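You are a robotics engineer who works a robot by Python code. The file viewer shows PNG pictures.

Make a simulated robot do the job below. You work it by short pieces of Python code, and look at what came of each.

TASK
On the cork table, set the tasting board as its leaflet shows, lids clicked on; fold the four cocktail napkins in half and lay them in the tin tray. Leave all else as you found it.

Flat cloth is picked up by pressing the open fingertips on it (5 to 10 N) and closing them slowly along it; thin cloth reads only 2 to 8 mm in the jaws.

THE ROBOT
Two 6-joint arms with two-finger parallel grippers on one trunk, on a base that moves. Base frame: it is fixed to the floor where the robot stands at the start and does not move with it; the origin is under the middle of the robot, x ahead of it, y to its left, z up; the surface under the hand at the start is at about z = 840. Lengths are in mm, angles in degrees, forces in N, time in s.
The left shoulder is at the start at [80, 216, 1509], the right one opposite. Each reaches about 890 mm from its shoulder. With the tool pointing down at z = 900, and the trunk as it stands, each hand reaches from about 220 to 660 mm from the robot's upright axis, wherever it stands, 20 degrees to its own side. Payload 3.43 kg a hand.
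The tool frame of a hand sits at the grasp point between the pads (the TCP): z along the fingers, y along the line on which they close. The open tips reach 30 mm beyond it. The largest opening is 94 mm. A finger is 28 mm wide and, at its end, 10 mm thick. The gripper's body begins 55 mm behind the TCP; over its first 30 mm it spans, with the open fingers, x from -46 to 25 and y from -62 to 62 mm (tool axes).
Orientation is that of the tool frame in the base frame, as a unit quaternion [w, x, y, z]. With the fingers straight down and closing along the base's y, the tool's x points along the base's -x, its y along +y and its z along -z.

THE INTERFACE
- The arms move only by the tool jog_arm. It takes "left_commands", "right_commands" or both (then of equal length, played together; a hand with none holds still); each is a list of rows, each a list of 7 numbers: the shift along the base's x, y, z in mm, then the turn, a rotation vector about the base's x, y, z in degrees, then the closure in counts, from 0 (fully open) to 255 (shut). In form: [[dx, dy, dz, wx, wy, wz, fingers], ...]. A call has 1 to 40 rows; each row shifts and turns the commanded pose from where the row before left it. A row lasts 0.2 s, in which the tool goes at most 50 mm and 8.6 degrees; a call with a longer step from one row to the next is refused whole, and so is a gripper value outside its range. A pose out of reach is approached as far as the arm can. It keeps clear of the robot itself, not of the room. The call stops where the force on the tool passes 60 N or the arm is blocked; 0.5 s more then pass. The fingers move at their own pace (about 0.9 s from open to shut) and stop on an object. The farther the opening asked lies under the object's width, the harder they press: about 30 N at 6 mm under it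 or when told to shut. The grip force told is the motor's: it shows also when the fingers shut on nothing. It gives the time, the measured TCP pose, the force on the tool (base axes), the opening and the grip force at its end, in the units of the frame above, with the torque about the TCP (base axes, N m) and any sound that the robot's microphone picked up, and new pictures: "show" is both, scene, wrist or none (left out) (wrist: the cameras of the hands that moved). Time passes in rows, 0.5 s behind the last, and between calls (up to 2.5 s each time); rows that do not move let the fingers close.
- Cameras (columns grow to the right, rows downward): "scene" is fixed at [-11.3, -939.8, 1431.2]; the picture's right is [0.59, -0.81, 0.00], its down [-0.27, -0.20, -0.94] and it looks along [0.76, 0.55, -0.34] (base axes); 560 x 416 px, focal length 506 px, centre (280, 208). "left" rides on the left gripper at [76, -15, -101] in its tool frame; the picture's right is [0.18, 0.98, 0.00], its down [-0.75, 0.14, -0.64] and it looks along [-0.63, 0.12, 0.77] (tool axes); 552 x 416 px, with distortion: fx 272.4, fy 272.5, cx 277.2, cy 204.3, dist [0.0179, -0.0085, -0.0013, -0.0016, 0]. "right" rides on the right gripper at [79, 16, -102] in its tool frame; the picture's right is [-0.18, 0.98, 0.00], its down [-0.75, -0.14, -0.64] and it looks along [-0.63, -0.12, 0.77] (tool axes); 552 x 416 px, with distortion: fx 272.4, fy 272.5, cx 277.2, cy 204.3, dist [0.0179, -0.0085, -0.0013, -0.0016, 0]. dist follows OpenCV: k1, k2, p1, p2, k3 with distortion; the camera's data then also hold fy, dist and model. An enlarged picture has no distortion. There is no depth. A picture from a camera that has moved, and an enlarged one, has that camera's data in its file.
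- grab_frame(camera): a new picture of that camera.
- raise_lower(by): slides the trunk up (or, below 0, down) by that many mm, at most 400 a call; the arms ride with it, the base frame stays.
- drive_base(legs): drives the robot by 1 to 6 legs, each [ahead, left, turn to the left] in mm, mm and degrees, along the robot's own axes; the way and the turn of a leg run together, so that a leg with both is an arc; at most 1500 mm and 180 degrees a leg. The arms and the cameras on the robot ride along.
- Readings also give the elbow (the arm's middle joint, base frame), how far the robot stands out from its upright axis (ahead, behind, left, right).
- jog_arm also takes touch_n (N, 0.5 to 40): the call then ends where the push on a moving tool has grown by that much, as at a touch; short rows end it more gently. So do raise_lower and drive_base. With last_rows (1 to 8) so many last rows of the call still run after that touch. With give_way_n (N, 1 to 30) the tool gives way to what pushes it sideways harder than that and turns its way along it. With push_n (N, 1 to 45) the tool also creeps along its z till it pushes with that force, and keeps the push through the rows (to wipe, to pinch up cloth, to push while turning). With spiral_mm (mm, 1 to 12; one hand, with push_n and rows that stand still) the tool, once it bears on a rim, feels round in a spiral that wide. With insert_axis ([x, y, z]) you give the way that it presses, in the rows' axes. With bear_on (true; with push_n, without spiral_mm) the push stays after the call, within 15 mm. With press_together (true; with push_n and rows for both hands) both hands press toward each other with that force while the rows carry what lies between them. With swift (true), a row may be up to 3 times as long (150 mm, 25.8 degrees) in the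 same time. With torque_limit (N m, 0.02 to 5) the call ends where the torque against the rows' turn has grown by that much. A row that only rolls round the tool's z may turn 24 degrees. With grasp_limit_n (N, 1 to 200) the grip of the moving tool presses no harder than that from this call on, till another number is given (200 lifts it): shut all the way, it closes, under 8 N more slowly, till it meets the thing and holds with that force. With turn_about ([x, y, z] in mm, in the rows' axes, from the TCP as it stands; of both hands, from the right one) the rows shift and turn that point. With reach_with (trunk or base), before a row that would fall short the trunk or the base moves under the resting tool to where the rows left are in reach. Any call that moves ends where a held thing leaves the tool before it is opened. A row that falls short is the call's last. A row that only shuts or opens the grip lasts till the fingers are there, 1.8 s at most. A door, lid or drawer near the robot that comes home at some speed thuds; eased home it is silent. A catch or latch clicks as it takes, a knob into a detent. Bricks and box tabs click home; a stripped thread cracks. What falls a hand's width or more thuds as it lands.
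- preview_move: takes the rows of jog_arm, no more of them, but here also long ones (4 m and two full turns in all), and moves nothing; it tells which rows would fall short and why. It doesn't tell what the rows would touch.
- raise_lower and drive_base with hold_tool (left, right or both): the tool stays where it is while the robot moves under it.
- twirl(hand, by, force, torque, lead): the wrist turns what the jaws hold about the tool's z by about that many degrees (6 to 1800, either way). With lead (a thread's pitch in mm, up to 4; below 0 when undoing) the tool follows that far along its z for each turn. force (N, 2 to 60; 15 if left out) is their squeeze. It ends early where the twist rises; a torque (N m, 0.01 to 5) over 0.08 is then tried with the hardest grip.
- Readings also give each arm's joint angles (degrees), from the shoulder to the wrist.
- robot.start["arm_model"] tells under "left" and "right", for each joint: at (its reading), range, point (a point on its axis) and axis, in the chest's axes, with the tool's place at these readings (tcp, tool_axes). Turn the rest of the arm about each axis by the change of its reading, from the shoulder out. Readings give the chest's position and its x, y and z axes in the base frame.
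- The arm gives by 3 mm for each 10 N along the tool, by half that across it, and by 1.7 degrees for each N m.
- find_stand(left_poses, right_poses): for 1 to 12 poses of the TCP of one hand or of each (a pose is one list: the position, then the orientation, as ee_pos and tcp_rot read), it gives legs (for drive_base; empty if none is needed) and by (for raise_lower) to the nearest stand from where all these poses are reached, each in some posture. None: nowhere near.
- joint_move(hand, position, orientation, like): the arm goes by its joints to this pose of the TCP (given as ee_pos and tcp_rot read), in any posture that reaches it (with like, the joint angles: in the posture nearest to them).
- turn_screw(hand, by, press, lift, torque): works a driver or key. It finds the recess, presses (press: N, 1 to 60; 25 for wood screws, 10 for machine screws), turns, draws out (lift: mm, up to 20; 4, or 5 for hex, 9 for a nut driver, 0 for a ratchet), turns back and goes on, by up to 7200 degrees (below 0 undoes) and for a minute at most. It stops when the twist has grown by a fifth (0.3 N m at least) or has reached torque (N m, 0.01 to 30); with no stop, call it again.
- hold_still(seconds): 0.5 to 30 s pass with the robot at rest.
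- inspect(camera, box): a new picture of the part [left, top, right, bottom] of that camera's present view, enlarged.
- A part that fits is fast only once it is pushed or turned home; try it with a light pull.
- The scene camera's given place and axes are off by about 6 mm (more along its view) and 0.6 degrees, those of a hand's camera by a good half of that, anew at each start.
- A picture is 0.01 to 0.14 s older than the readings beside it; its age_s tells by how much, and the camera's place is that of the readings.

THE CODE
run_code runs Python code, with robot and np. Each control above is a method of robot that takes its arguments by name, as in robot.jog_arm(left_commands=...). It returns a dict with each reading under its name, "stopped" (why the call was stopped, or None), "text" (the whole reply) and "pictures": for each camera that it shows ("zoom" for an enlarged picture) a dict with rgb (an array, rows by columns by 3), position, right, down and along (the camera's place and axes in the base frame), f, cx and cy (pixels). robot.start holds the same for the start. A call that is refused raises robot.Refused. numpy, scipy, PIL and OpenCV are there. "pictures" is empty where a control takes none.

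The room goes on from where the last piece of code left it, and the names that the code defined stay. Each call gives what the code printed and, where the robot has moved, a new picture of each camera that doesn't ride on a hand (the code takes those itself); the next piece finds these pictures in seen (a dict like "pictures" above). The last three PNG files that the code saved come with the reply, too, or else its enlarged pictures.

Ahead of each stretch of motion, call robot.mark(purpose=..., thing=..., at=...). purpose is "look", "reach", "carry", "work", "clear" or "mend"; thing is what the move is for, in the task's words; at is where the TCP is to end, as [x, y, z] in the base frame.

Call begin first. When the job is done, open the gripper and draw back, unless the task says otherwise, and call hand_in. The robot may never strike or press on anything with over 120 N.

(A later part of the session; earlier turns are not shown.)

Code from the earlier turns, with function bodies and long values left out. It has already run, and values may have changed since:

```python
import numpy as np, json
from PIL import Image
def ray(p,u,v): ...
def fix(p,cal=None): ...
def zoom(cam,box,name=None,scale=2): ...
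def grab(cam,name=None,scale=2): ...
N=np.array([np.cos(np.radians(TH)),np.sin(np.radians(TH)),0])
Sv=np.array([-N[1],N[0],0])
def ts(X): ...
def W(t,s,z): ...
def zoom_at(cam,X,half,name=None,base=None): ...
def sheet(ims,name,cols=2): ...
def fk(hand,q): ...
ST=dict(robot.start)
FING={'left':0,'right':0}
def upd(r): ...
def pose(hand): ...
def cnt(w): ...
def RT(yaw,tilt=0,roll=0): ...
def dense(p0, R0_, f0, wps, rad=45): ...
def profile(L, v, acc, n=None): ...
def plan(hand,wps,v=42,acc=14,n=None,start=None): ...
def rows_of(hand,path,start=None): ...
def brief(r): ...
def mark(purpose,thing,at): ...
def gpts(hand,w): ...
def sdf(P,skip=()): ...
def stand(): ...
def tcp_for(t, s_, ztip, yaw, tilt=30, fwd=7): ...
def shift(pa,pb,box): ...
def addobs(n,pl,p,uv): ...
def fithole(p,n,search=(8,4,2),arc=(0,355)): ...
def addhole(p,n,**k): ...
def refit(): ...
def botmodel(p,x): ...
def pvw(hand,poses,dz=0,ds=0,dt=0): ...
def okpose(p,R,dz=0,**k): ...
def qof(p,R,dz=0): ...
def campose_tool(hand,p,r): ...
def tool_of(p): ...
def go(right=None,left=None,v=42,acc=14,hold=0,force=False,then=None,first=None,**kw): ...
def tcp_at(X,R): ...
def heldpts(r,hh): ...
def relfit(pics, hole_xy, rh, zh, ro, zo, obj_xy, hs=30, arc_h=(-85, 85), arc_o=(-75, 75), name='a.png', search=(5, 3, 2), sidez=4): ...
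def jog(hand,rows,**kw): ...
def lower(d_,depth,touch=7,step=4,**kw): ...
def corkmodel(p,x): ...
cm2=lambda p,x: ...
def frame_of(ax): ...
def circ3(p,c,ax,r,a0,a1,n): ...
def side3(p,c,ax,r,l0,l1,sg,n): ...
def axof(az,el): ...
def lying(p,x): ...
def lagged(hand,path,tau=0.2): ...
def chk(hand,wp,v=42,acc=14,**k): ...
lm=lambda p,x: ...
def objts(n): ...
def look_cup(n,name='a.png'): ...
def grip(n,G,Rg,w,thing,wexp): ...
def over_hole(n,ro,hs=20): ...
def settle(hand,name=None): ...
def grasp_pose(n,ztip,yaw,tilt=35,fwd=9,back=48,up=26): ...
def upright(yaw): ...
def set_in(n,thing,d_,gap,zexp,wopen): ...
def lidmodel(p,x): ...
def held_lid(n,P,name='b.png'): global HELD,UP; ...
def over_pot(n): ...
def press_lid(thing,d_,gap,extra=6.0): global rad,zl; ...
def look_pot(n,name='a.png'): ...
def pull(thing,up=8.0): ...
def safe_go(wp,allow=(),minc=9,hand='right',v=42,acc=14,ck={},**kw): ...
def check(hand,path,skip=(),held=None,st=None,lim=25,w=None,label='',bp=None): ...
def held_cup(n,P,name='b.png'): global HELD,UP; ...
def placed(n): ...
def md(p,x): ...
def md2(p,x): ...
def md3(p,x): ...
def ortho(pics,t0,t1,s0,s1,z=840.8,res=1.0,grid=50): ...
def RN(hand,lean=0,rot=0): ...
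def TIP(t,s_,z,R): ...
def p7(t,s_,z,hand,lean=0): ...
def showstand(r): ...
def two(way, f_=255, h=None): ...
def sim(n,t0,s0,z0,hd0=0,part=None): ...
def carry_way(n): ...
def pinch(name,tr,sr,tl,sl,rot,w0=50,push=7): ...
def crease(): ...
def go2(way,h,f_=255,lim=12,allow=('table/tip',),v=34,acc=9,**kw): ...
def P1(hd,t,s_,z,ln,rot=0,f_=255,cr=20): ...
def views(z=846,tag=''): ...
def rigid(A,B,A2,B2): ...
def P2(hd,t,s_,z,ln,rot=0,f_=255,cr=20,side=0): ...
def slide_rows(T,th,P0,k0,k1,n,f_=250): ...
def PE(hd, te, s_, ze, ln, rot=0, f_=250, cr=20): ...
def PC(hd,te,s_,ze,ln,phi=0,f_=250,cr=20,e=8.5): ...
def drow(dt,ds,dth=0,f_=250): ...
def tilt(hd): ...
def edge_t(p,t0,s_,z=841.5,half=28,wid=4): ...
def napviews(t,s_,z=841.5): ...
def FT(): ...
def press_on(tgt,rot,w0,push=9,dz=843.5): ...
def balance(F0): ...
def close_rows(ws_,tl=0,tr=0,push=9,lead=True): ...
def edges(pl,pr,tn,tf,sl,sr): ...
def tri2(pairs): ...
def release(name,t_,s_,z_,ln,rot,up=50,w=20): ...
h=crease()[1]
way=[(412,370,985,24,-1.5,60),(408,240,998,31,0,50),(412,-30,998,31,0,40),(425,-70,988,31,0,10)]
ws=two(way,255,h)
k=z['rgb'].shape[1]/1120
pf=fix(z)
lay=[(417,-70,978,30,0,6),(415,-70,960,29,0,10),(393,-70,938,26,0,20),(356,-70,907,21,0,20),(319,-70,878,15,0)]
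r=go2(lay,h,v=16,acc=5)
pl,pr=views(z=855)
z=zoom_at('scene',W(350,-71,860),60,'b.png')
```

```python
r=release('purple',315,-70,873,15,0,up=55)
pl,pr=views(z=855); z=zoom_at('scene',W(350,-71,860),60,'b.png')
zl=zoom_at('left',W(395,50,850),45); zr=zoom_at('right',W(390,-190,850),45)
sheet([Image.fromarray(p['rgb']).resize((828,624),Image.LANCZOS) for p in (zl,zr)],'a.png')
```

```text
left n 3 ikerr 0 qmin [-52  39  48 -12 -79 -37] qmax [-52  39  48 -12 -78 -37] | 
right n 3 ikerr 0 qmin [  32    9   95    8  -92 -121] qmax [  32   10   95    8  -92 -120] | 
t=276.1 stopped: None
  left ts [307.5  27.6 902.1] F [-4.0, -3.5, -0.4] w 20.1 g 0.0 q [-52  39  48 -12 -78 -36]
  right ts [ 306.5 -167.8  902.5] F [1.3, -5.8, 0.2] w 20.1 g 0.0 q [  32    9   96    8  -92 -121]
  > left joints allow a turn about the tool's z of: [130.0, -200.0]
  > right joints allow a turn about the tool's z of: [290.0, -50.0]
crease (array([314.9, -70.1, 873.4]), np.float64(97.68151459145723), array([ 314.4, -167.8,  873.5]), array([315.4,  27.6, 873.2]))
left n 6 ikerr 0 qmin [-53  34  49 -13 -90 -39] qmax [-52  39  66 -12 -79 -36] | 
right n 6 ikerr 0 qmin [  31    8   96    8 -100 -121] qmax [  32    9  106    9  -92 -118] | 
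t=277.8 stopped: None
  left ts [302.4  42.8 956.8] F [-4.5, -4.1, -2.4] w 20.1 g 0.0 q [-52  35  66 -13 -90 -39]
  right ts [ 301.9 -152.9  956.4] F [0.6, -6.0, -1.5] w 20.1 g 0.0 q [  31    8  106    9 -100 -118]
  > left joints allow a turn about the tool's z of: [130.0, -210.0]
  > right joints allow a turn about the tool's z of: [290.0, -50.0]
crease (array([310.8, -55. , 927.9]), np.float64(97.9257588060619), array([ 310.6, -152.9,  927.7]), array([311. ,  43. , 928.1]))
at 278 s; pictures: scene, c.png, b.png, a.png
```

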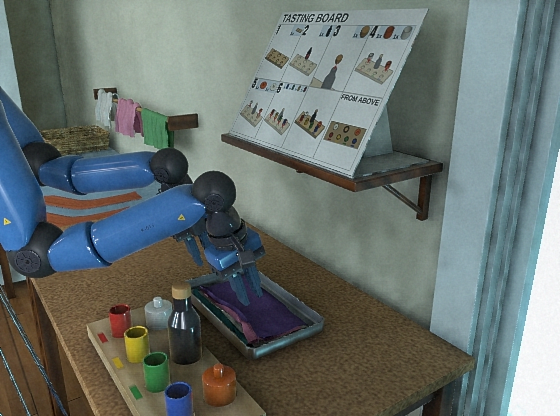

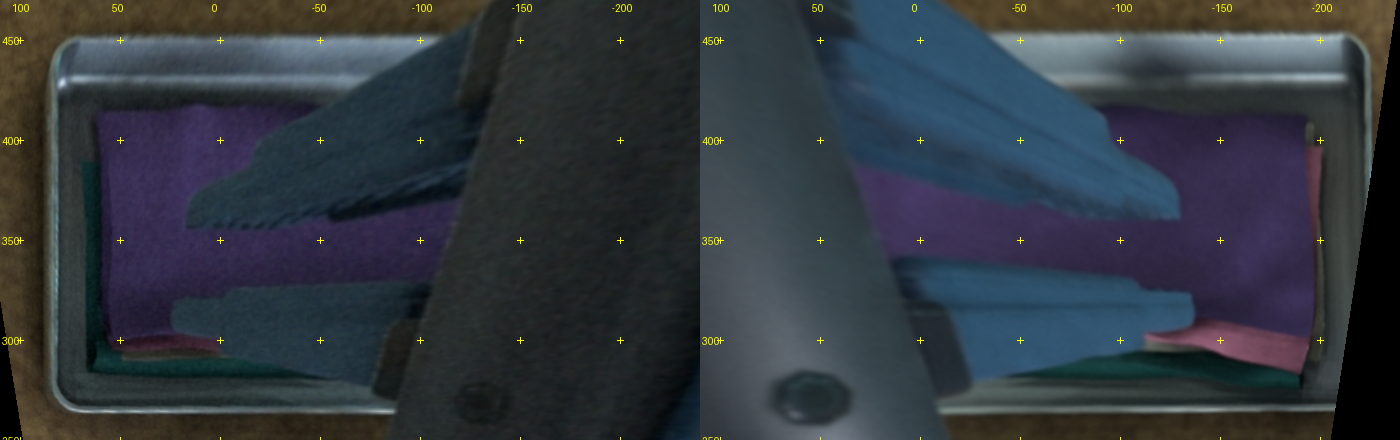

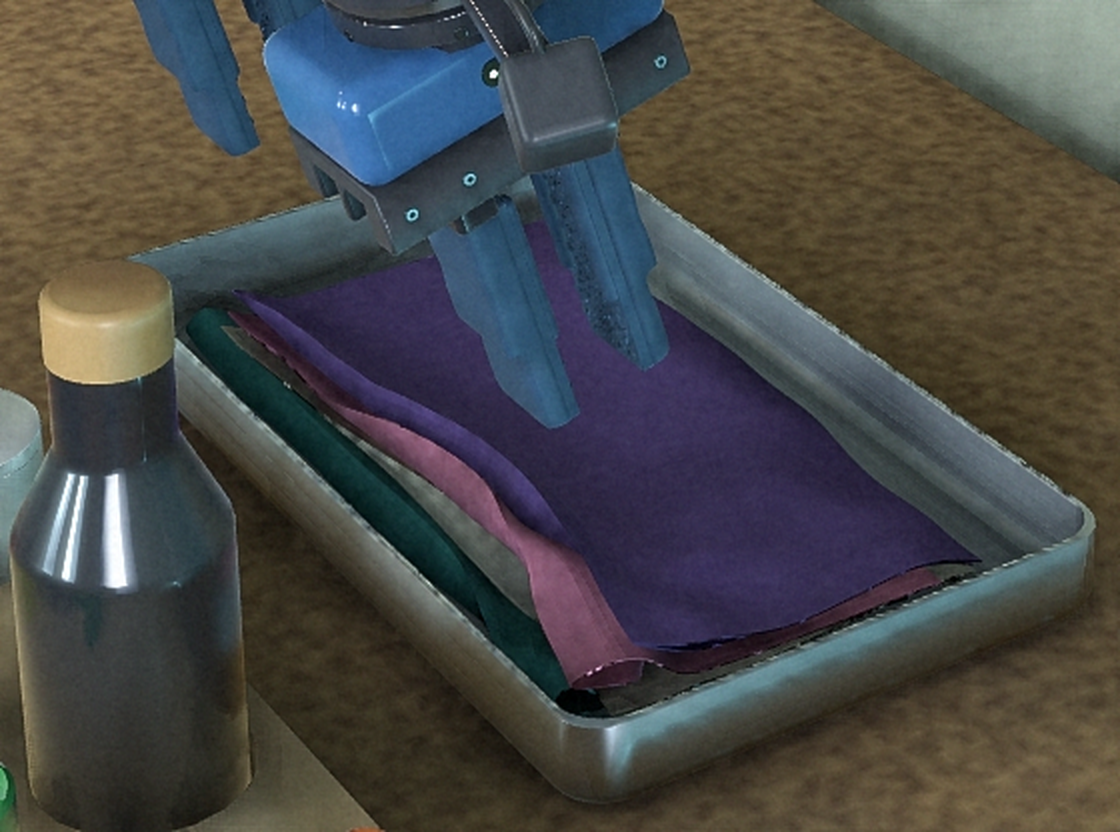

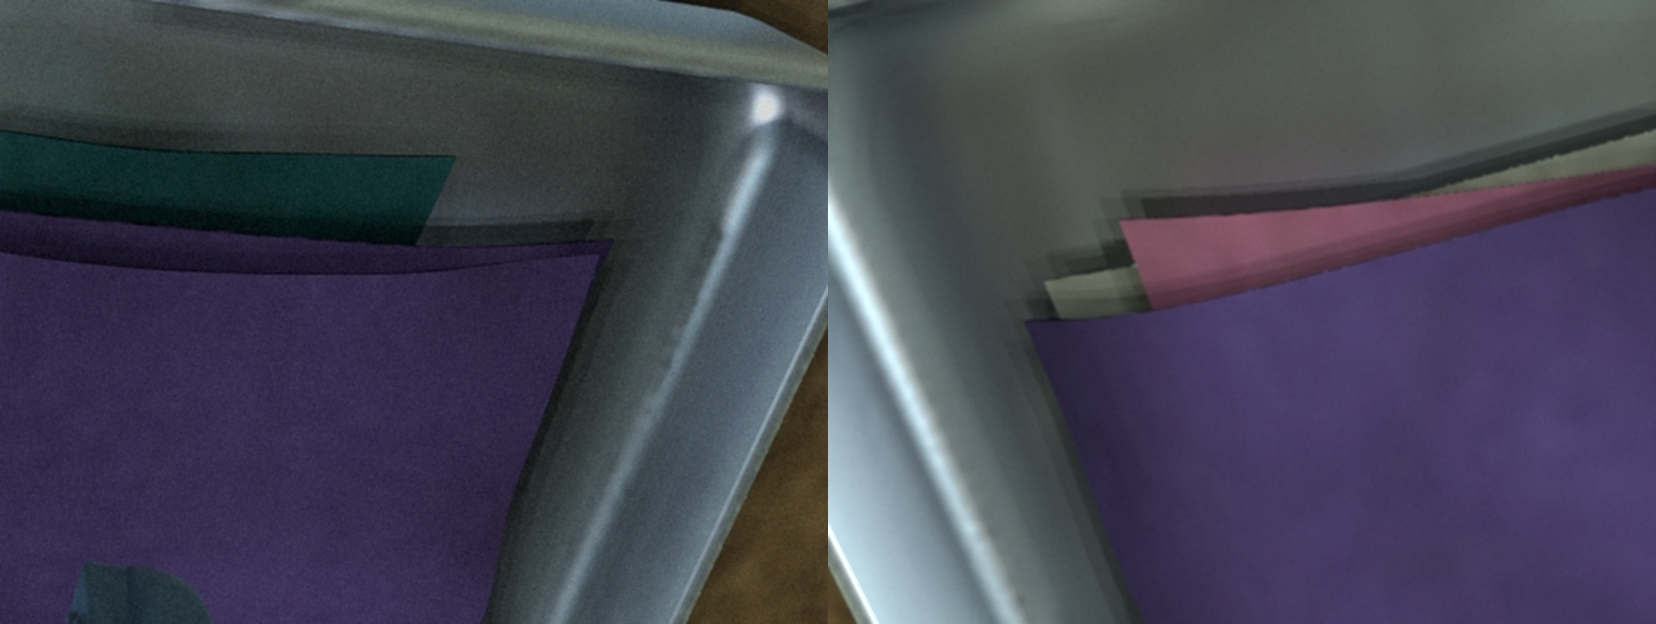

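```python
zs=zoom_at('scene',W(310,-90,865),26,'b.png')
zr2=zoom_at('right',W(300,-120,865),75); zl2=zoom_at('left',W(300,-10,865),75)
sheet([Image.fromarray(p['rgb']).resize((828,624),Image.LANCZOS) for p in (zl2,zr2)],'a.png')
ims=[]
for zz in (865,875):
    ims+= [ortho([p],265,345,-210,60,z=zz,res=0.4,grid=20) for p in (z,pr)]
sheet(ims,'c.png')
```

```text
at 278 s; pictures: b.png, a.png, c.png
```

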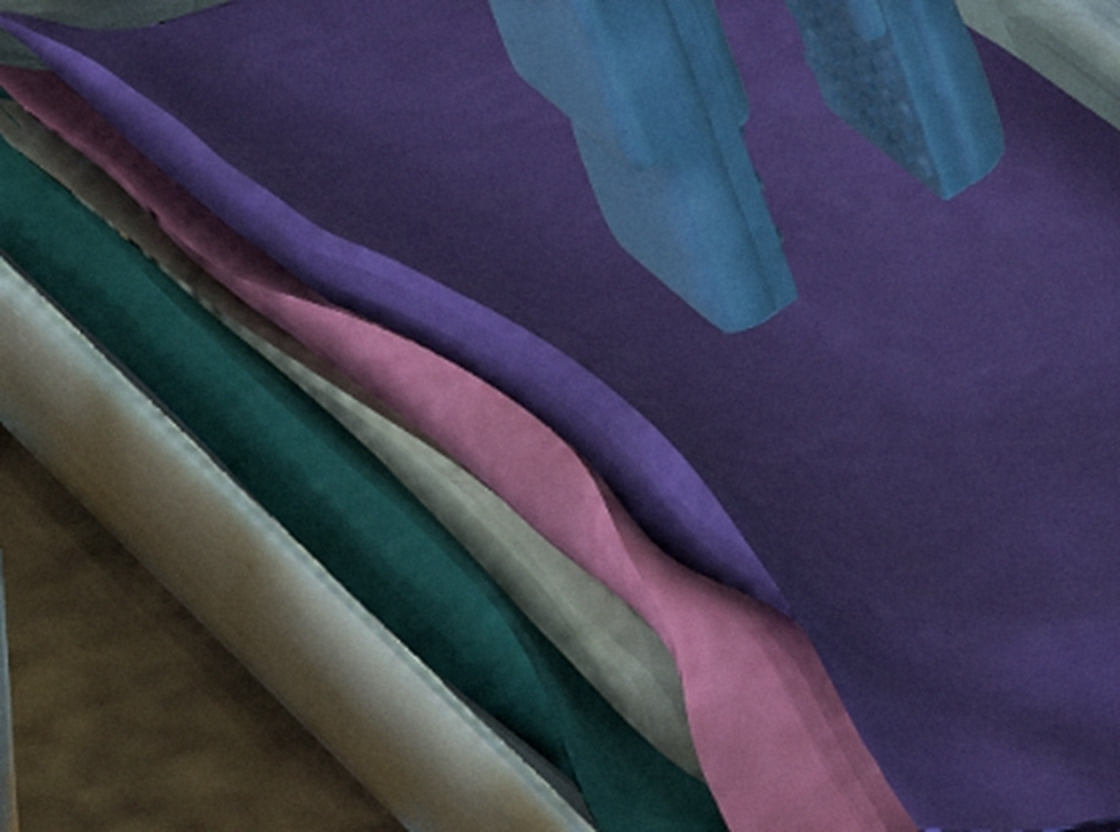

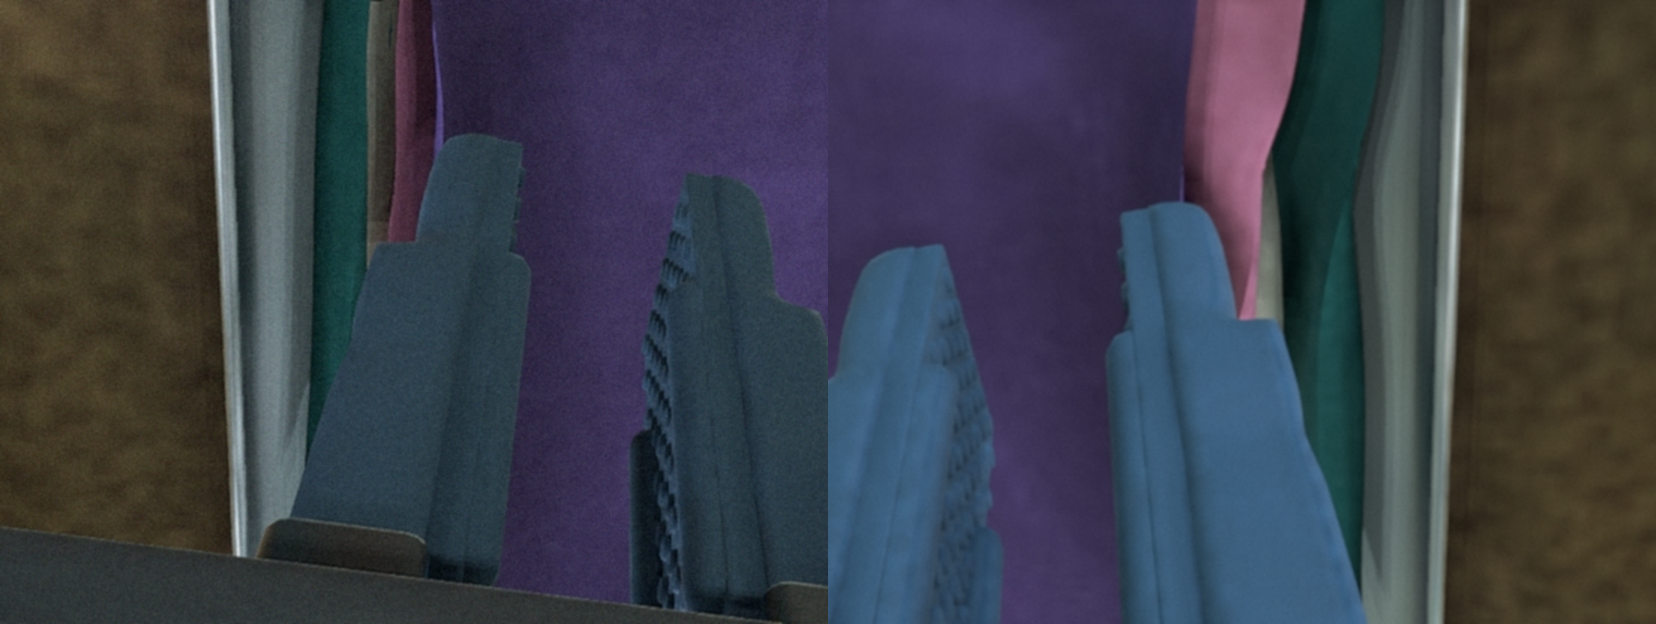

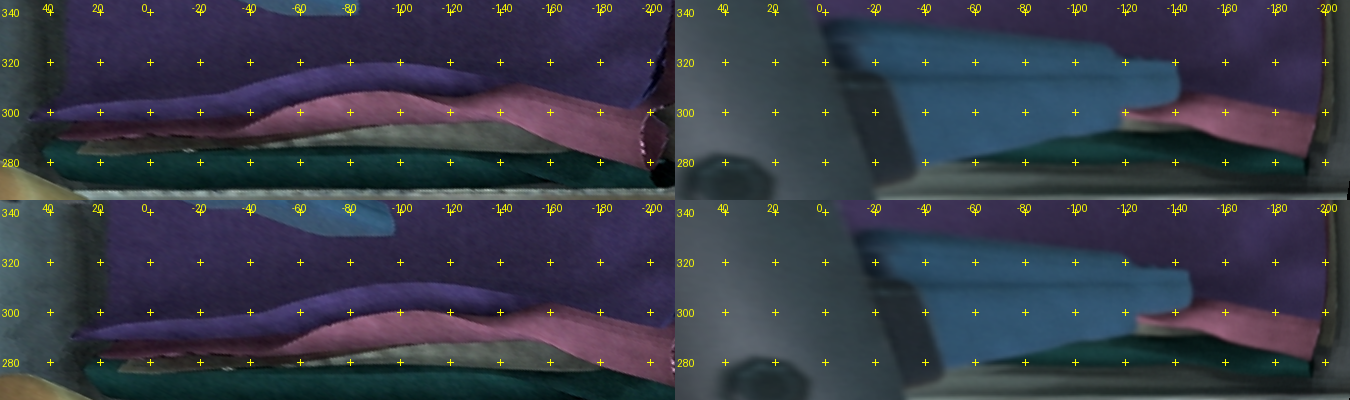

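```python
f20=cnt(20)
wr=[P1('right',332,-100,905,8,0,f20,20),P1('right',326,-100,864,3,0,f20)]
wl=[P1('left',300,110,975,14,0,cnt(50),40),P1('left',265,230,1010,10,0,0)]
for hd,w in (('right',wr),('left',wl)): chk(hd,w,v=30,acc=8,lim=35,label=hd)
mark('work','folded napkins',TIP(326,-100,855,wr[-1][1]))
r=go(right=wr,left=wl,v=30,acc=8)
r=upd(robot.jog_arm(right_commands=[[0,0,0,0,0,0,round(f20)]]*5,push_n=4)); brief(r); print(crease()[2])
z=zoom_at('scene',W(350,-71,860),60,'a.png')
wr=[P1('right',326,-100,885,3,0,f20,15),P1('right',322,-75,935,8,0,cnt(45))]
mark('clear','folded napkins',wr[-1][0])
r=go(right=wr,v=28,acc=9)
z=zoom_at('scene',W(350,-71,860),60,'b.png'); pr=grab('right')
sheet([ortho([p],265,345,-210,60,z=zz,res=0.4,grid=20) for zz in (865,875) for p in (z,pr)],'c.png')
```

```text
right n 8 ikerr 0 qmin [  20    8   90    1 -102 -118] qmax [  31   13  106    8 -100 -110] | table/tip 23@7, trayN/finger 33@7
right lag n 11 ikerr 0 qmin [  20    8   90    1 -102 -118] qmax [  31   13  106    9 -100 -110] | table/tip 23@10, trayN/finger 33@10
left n 11 ikerr 18 qmin [ -52   14   67  -13 -115  -56] qmax [-38  34 114  -7 -91 -40] | 
left lag n 14 ikerr 18 qmin [ -52   14   66  -13 -115  -56] qmax [-38  34 114  -7 -91 -40] | 
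Traceback (most recent call last):
  File "code138", line 6, in <module>
    r=go(right=wr,left=wl,v=30,acc=8)
  File "code26", line 15, in go
    if not pv['text'].startswith('every') and not force: raise RuntimeError('PREVIEW '+pv['text'])
                                                         ^^^^^^^^^^^^^^^^^^^^^^^^^^^^^^^^^^^^^^^^^
RuntimeError: PREVIEW left hand would fall short: row 8, 9, 10 (row 8: joint 5 at its end (1 is at the shoulder); short by 10.0 mm and 0.0 degrees; the last pose is in reach with the trunk moved by 50.0 mm; with reach_with the robot looks for a place from which the rows are in reach)
at 278 s; pictures: scene
```

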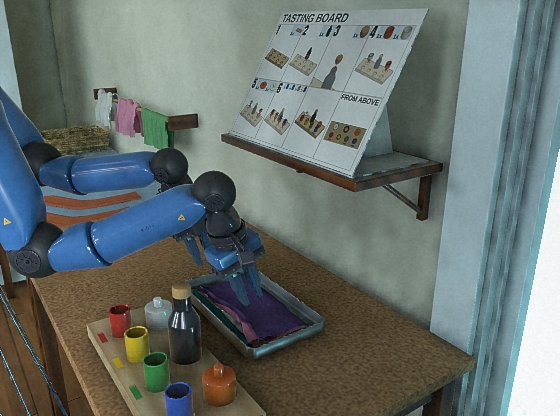

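```python
wr=[P1('right',332,-100,905,8,0,f20,20),P1('right',326,-100,864,3,0,f20)]
wl=[P1('left',300,130,975,20,0,cnt(50),40),P1('left',265,330,1010,28,0,0)]
for hd,w in (('right',wr),('left',wl)): chk(hd,w,v=36,acc=9,lim=35,label=hd)
mark('work','folded napkins',TIP(326,-100,855,wr[-1][1]))
r=go(right=wr,left=wl,v=36,acc=9)
r=upd(robot.jog_arm(right_commands=[[0,0,0,0,0,0,round(f20)]]*5,push_n=4)); brief(r); print(crease()[2])
z=zoom_at('scene',W(350,-71,860),60,'a.png')
wr=[P1('right',326,-100,885,3,0,f20,15),P1('right',322,-75,935,8,0,cnt(45))]
mark('clear','folded napkins',wr[-1][0])
r=go(right=wr,v=28,acc=9)
z=zoom_at('scene',W(350,-71,860),60,'b.png'); pr=grab('right')
sheet([ortho([p],265,345,-210,60,z=zz,res=0.4,grid=20) for zz in (865,875) for p in (z,pr)],'c.png')
```

```text
right n 7 ikerr 0 qmin [  20    8   90    1 -102 -118] qmax [  30   13  106    8 -100 -110] | table/tip 23@6, trayN/finger 33@6
right lag n 10 ikerr 0 qmin [  20    8   90    1 -102 -118] qmax [  31   13  106    9 -100 -110] | table/tip 23@9, trayN/finger 33@9
left n 13 ikerr 0 qmin [ -52   -2   67  -16 -105  -66] qmax [-31  34 131 -13 -91 -40] | 
left lag n 16 ikerr 0 qmin [ -52   -2   66  -16 -105  -66] qmax [-31  34 131 -13 -91 -40] | 
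t=280.6 stopped: None
  left ts [ 250.3  330.2 1036.7] F [-4.4, -4.3, -1.7] w 92.8 g 0.0 q [ -31   -2  131  -14 -104  -66]
  right ts [324.9 -99.8 894.2] F [-0.2, -6.9, 1.5] w 19.7 g 0.1 q [  20   13   90    1 -100 -110]
  > left joints allow a turn about the tool's z of: [100.0, -230.0]
  > right joints allow a turn about the tool's z of: [280.0, -60.0]
t=281.8 stopped: None
  left ts [ 250.5  329.9 1036.6] F [-4.5, -4.1, -1.6] w 92.8 g 0.0 q [ -31   -2  131  -14 -104  -66]
  right ts [325.4 -99.8 891.6] F [-0.6, -6.4, 1.8] w 19.7 g 0.0 q [  20   13   89    1 -100 -110]
  > right joints allow a turn about the tool's z of: [280.0, -60.0]
[327.  -99.9 861.6]
t=284.1 stopped: None
  left ts [ 250.5  329.9 1036.6] F [-3.9, -4.2, -2.0] w 92.8 g 0.0 q [ -31   -2  131  -14 -104  -66]
  right ts [317.4 -75.5 964.6] F [-0.7, -6.3, -1.0] w 44.9 g 0.0 q [  18   11  106    2 -109 -107]
  > right joints allow a turn about the tool's z of: [270.0, -60.0]
at 284 s; pictures: scene, a.png, b.png, c.png
```

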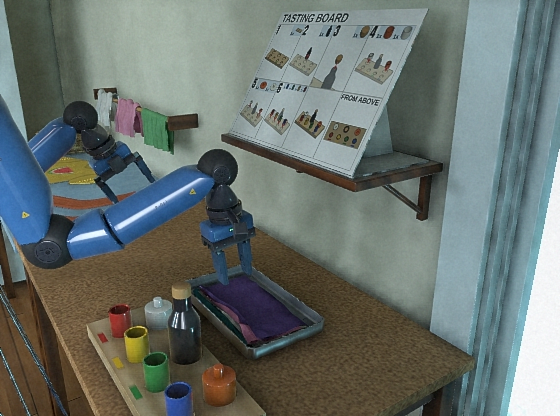

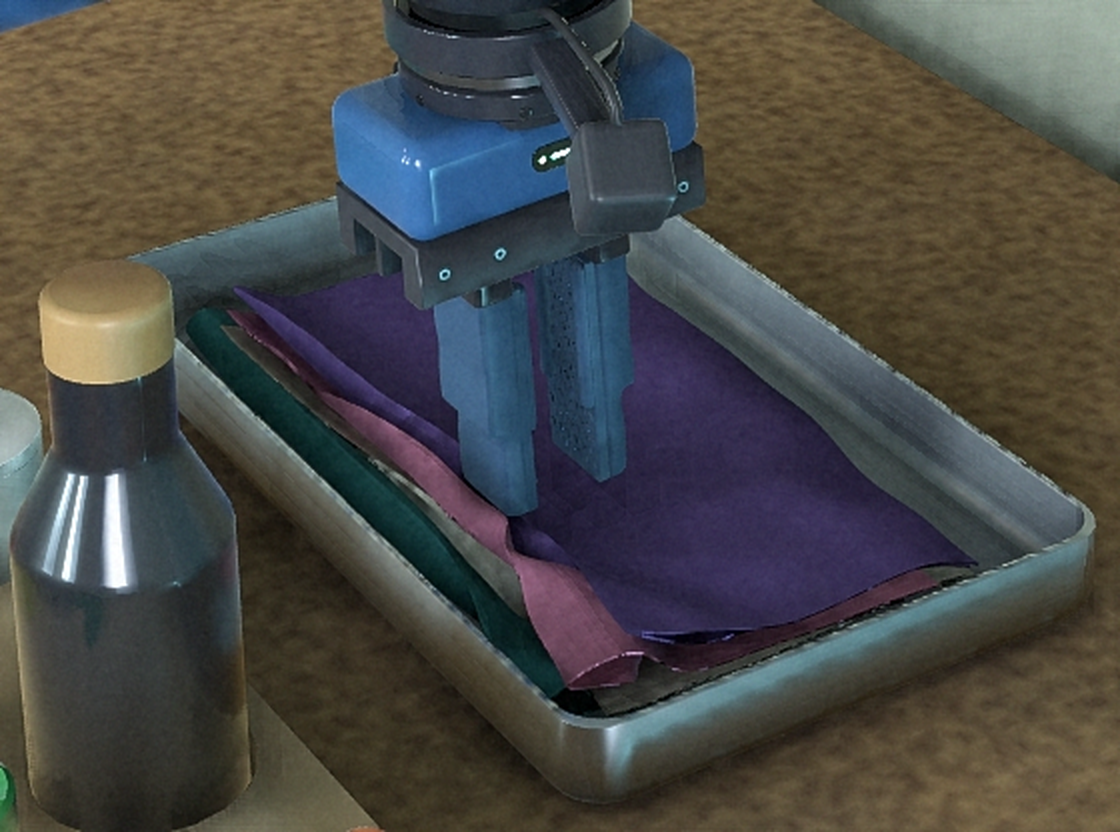

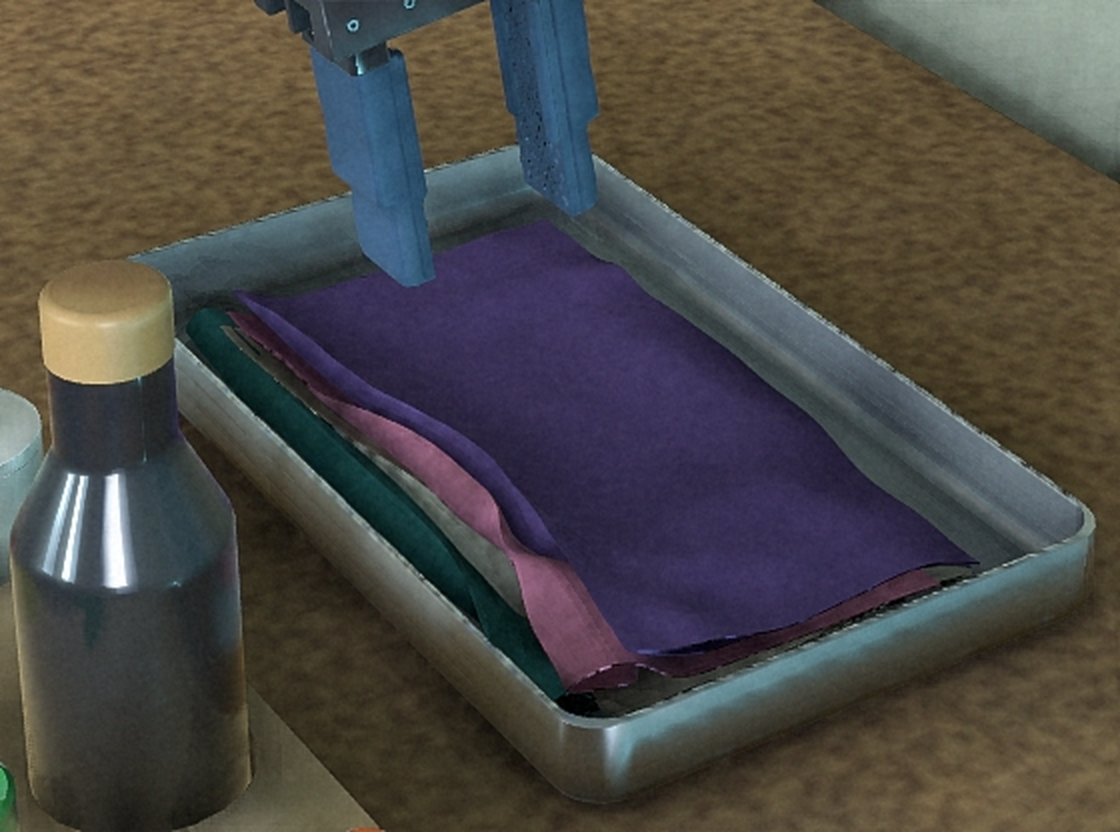

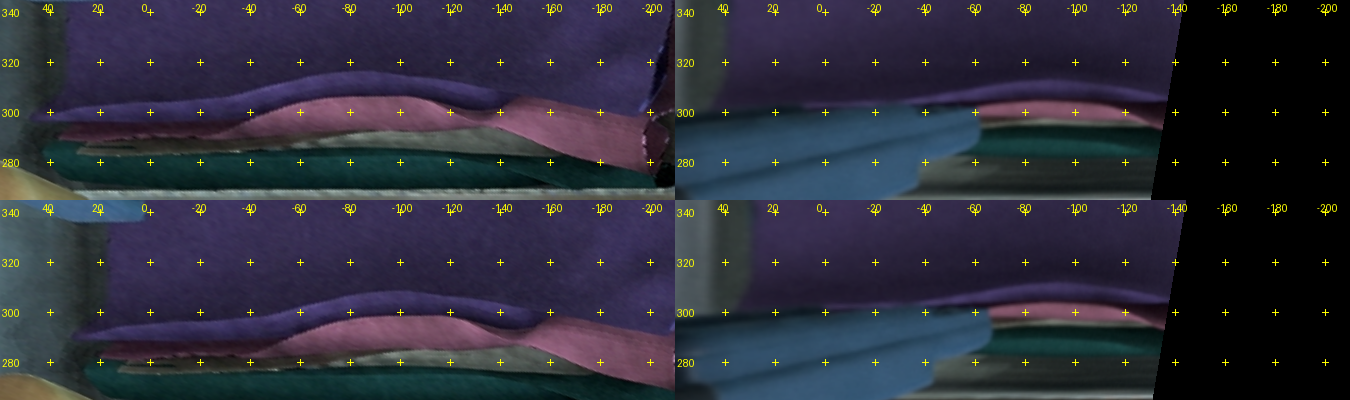

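```python
wr=[P1('right',312,-20,980,16,0,cnt(70),40),P1('right',270,90,1015,28,0,0)]
chk('right',wr,v=36,acc=9,lim=60,label='right')
mark('clear','folded napkins',wr[-1][0])
r=go(right=wr,v=36,acc=9)
ps=grab('scene')
zb=zoom_at('scene',W(130,-170,915),78,'a.png',base=ps)
zt=zoom_at('scene',W(350,-71,860),60,'b.png',base=ps)
zf=zoom(cam='scene',box=[212,5,440,175],name='c.png')
```

```text
right n 10 ikerr 0 qmin [  -9   -7  106   -4 -110 -107] qmax [  18   11  137    3 -103  -83] | 
right lag n 13 ikerr 0 qmin [  -9   -7  106   -4 -110 -107] qmax [  18   11  137    3 -103  -83] | 
t=286.5 stopped: None
  left ts [ 250.6  329.9 1036.6] F [-4.3, -4.1, -1.1] w 92.8 g 0.2 q [ -31   -2  131  -14 -104  -66]
  right ts [ 256.1   90.5 1041.9] F [-0.9, -6.4, 0.3] w 93.8 g 0.1 q [  -9   -7  137   -4 -103  -82]
  > right joints allow a turn about the tool's z of: [250.0, -90.0]
at 286 s; pictures: scene, a.png, b.png, c.png
```

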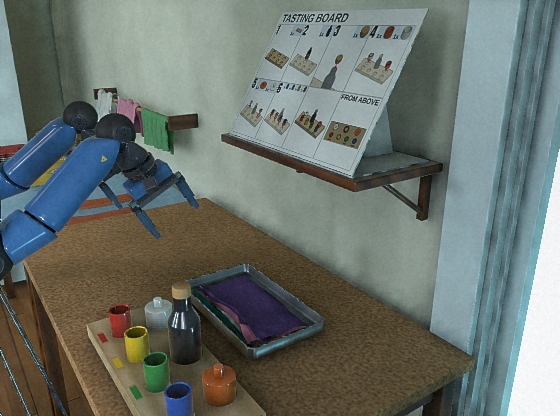

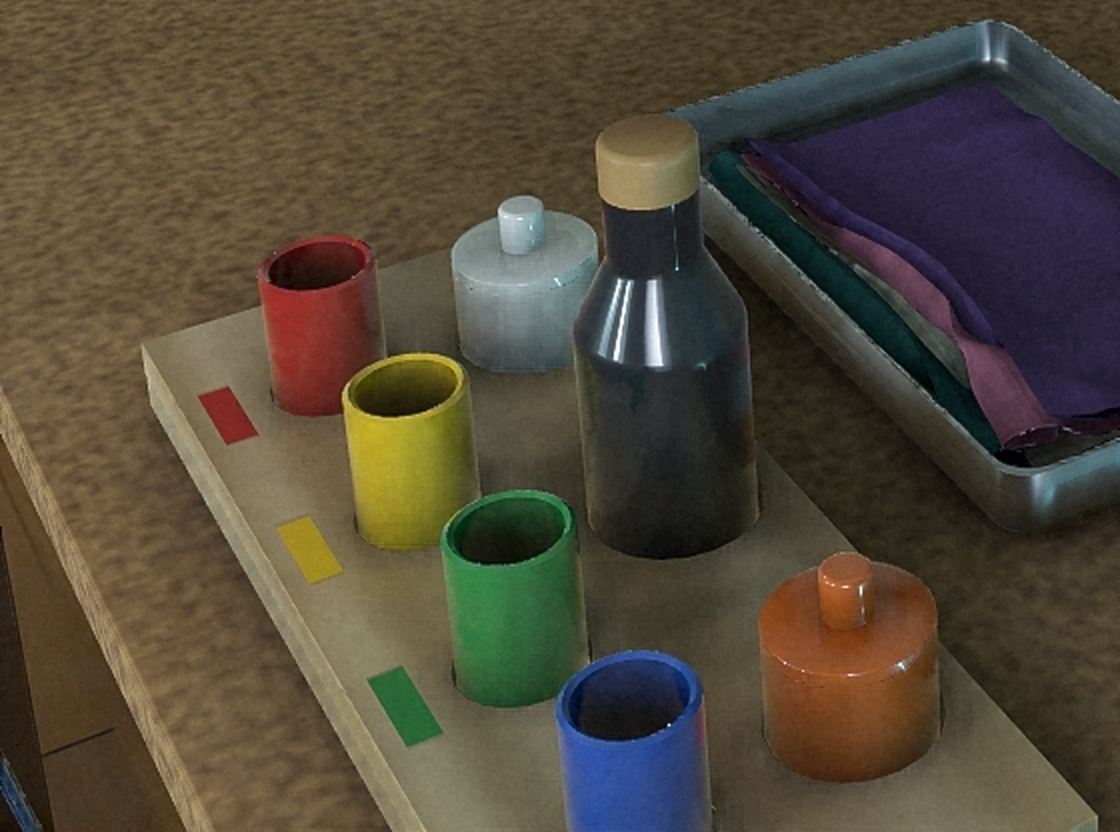

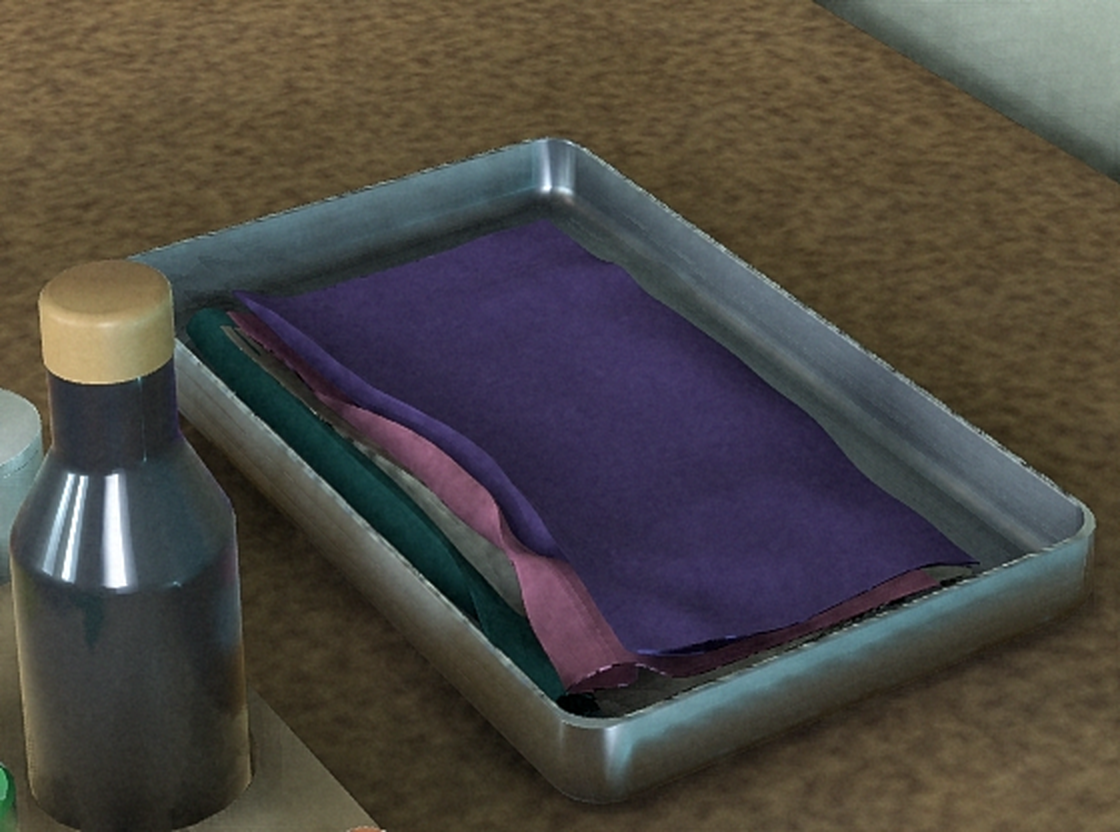

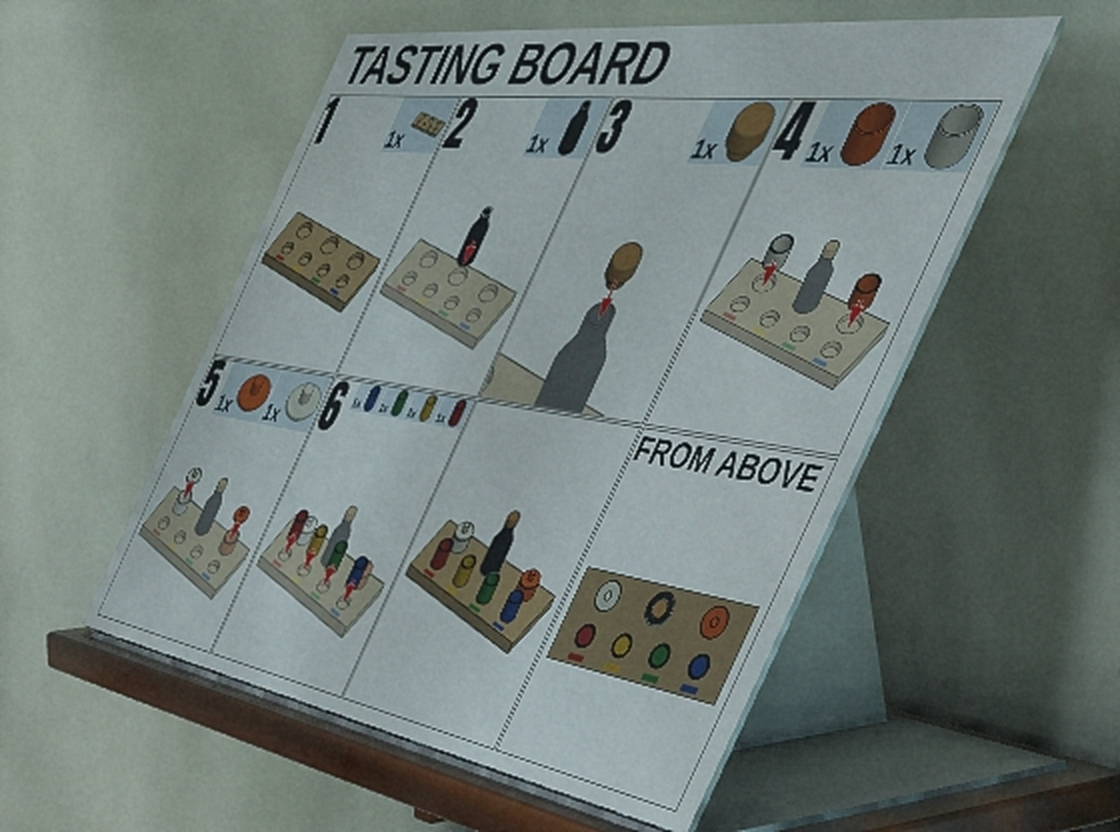

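```python
p0=robot.start['pictures']['scene']; p1=grab('scene')
sheet([Image.fromarray(p['rgb']).resize((840,624),Image.LANCZOS) for p in (p0,p1)],'a.png')
pl=grab('left'); pr=grab('right')
sheet([Image.fromarray(p['rgb']).resize((828,624),Image.LANCZOS) for p in (pl,pr)],'b.png')
```

```text
at 286 s; pictures: a.png, b.png
```

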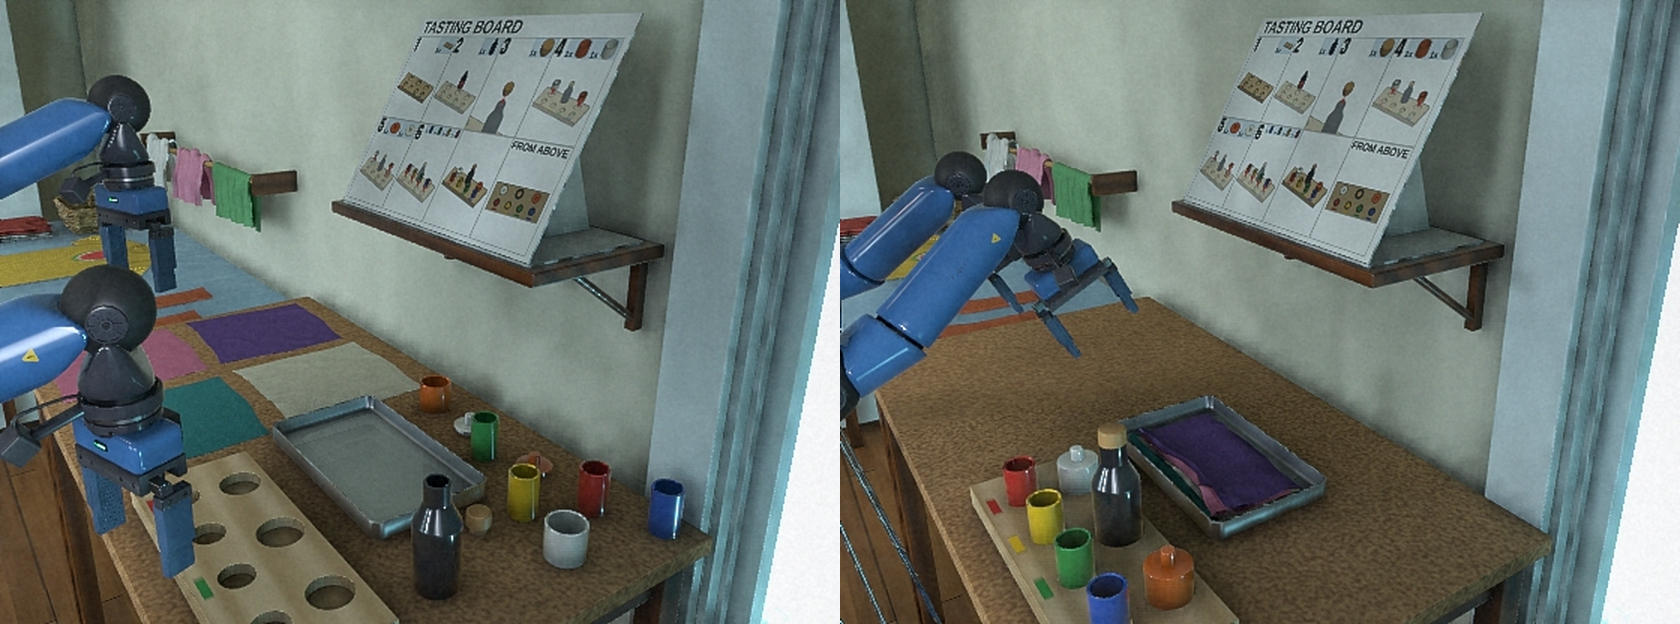

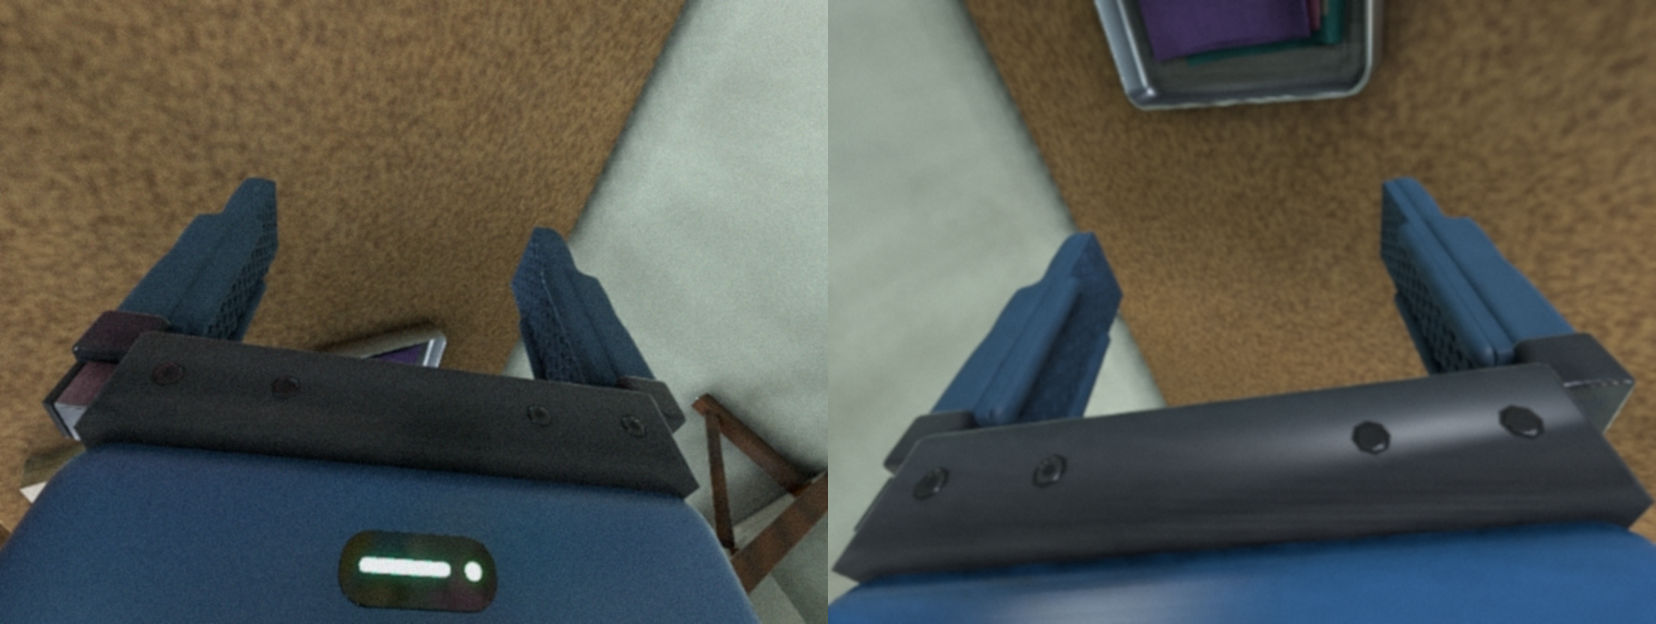

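Request:
hand_in()

```text
Handed in.
```

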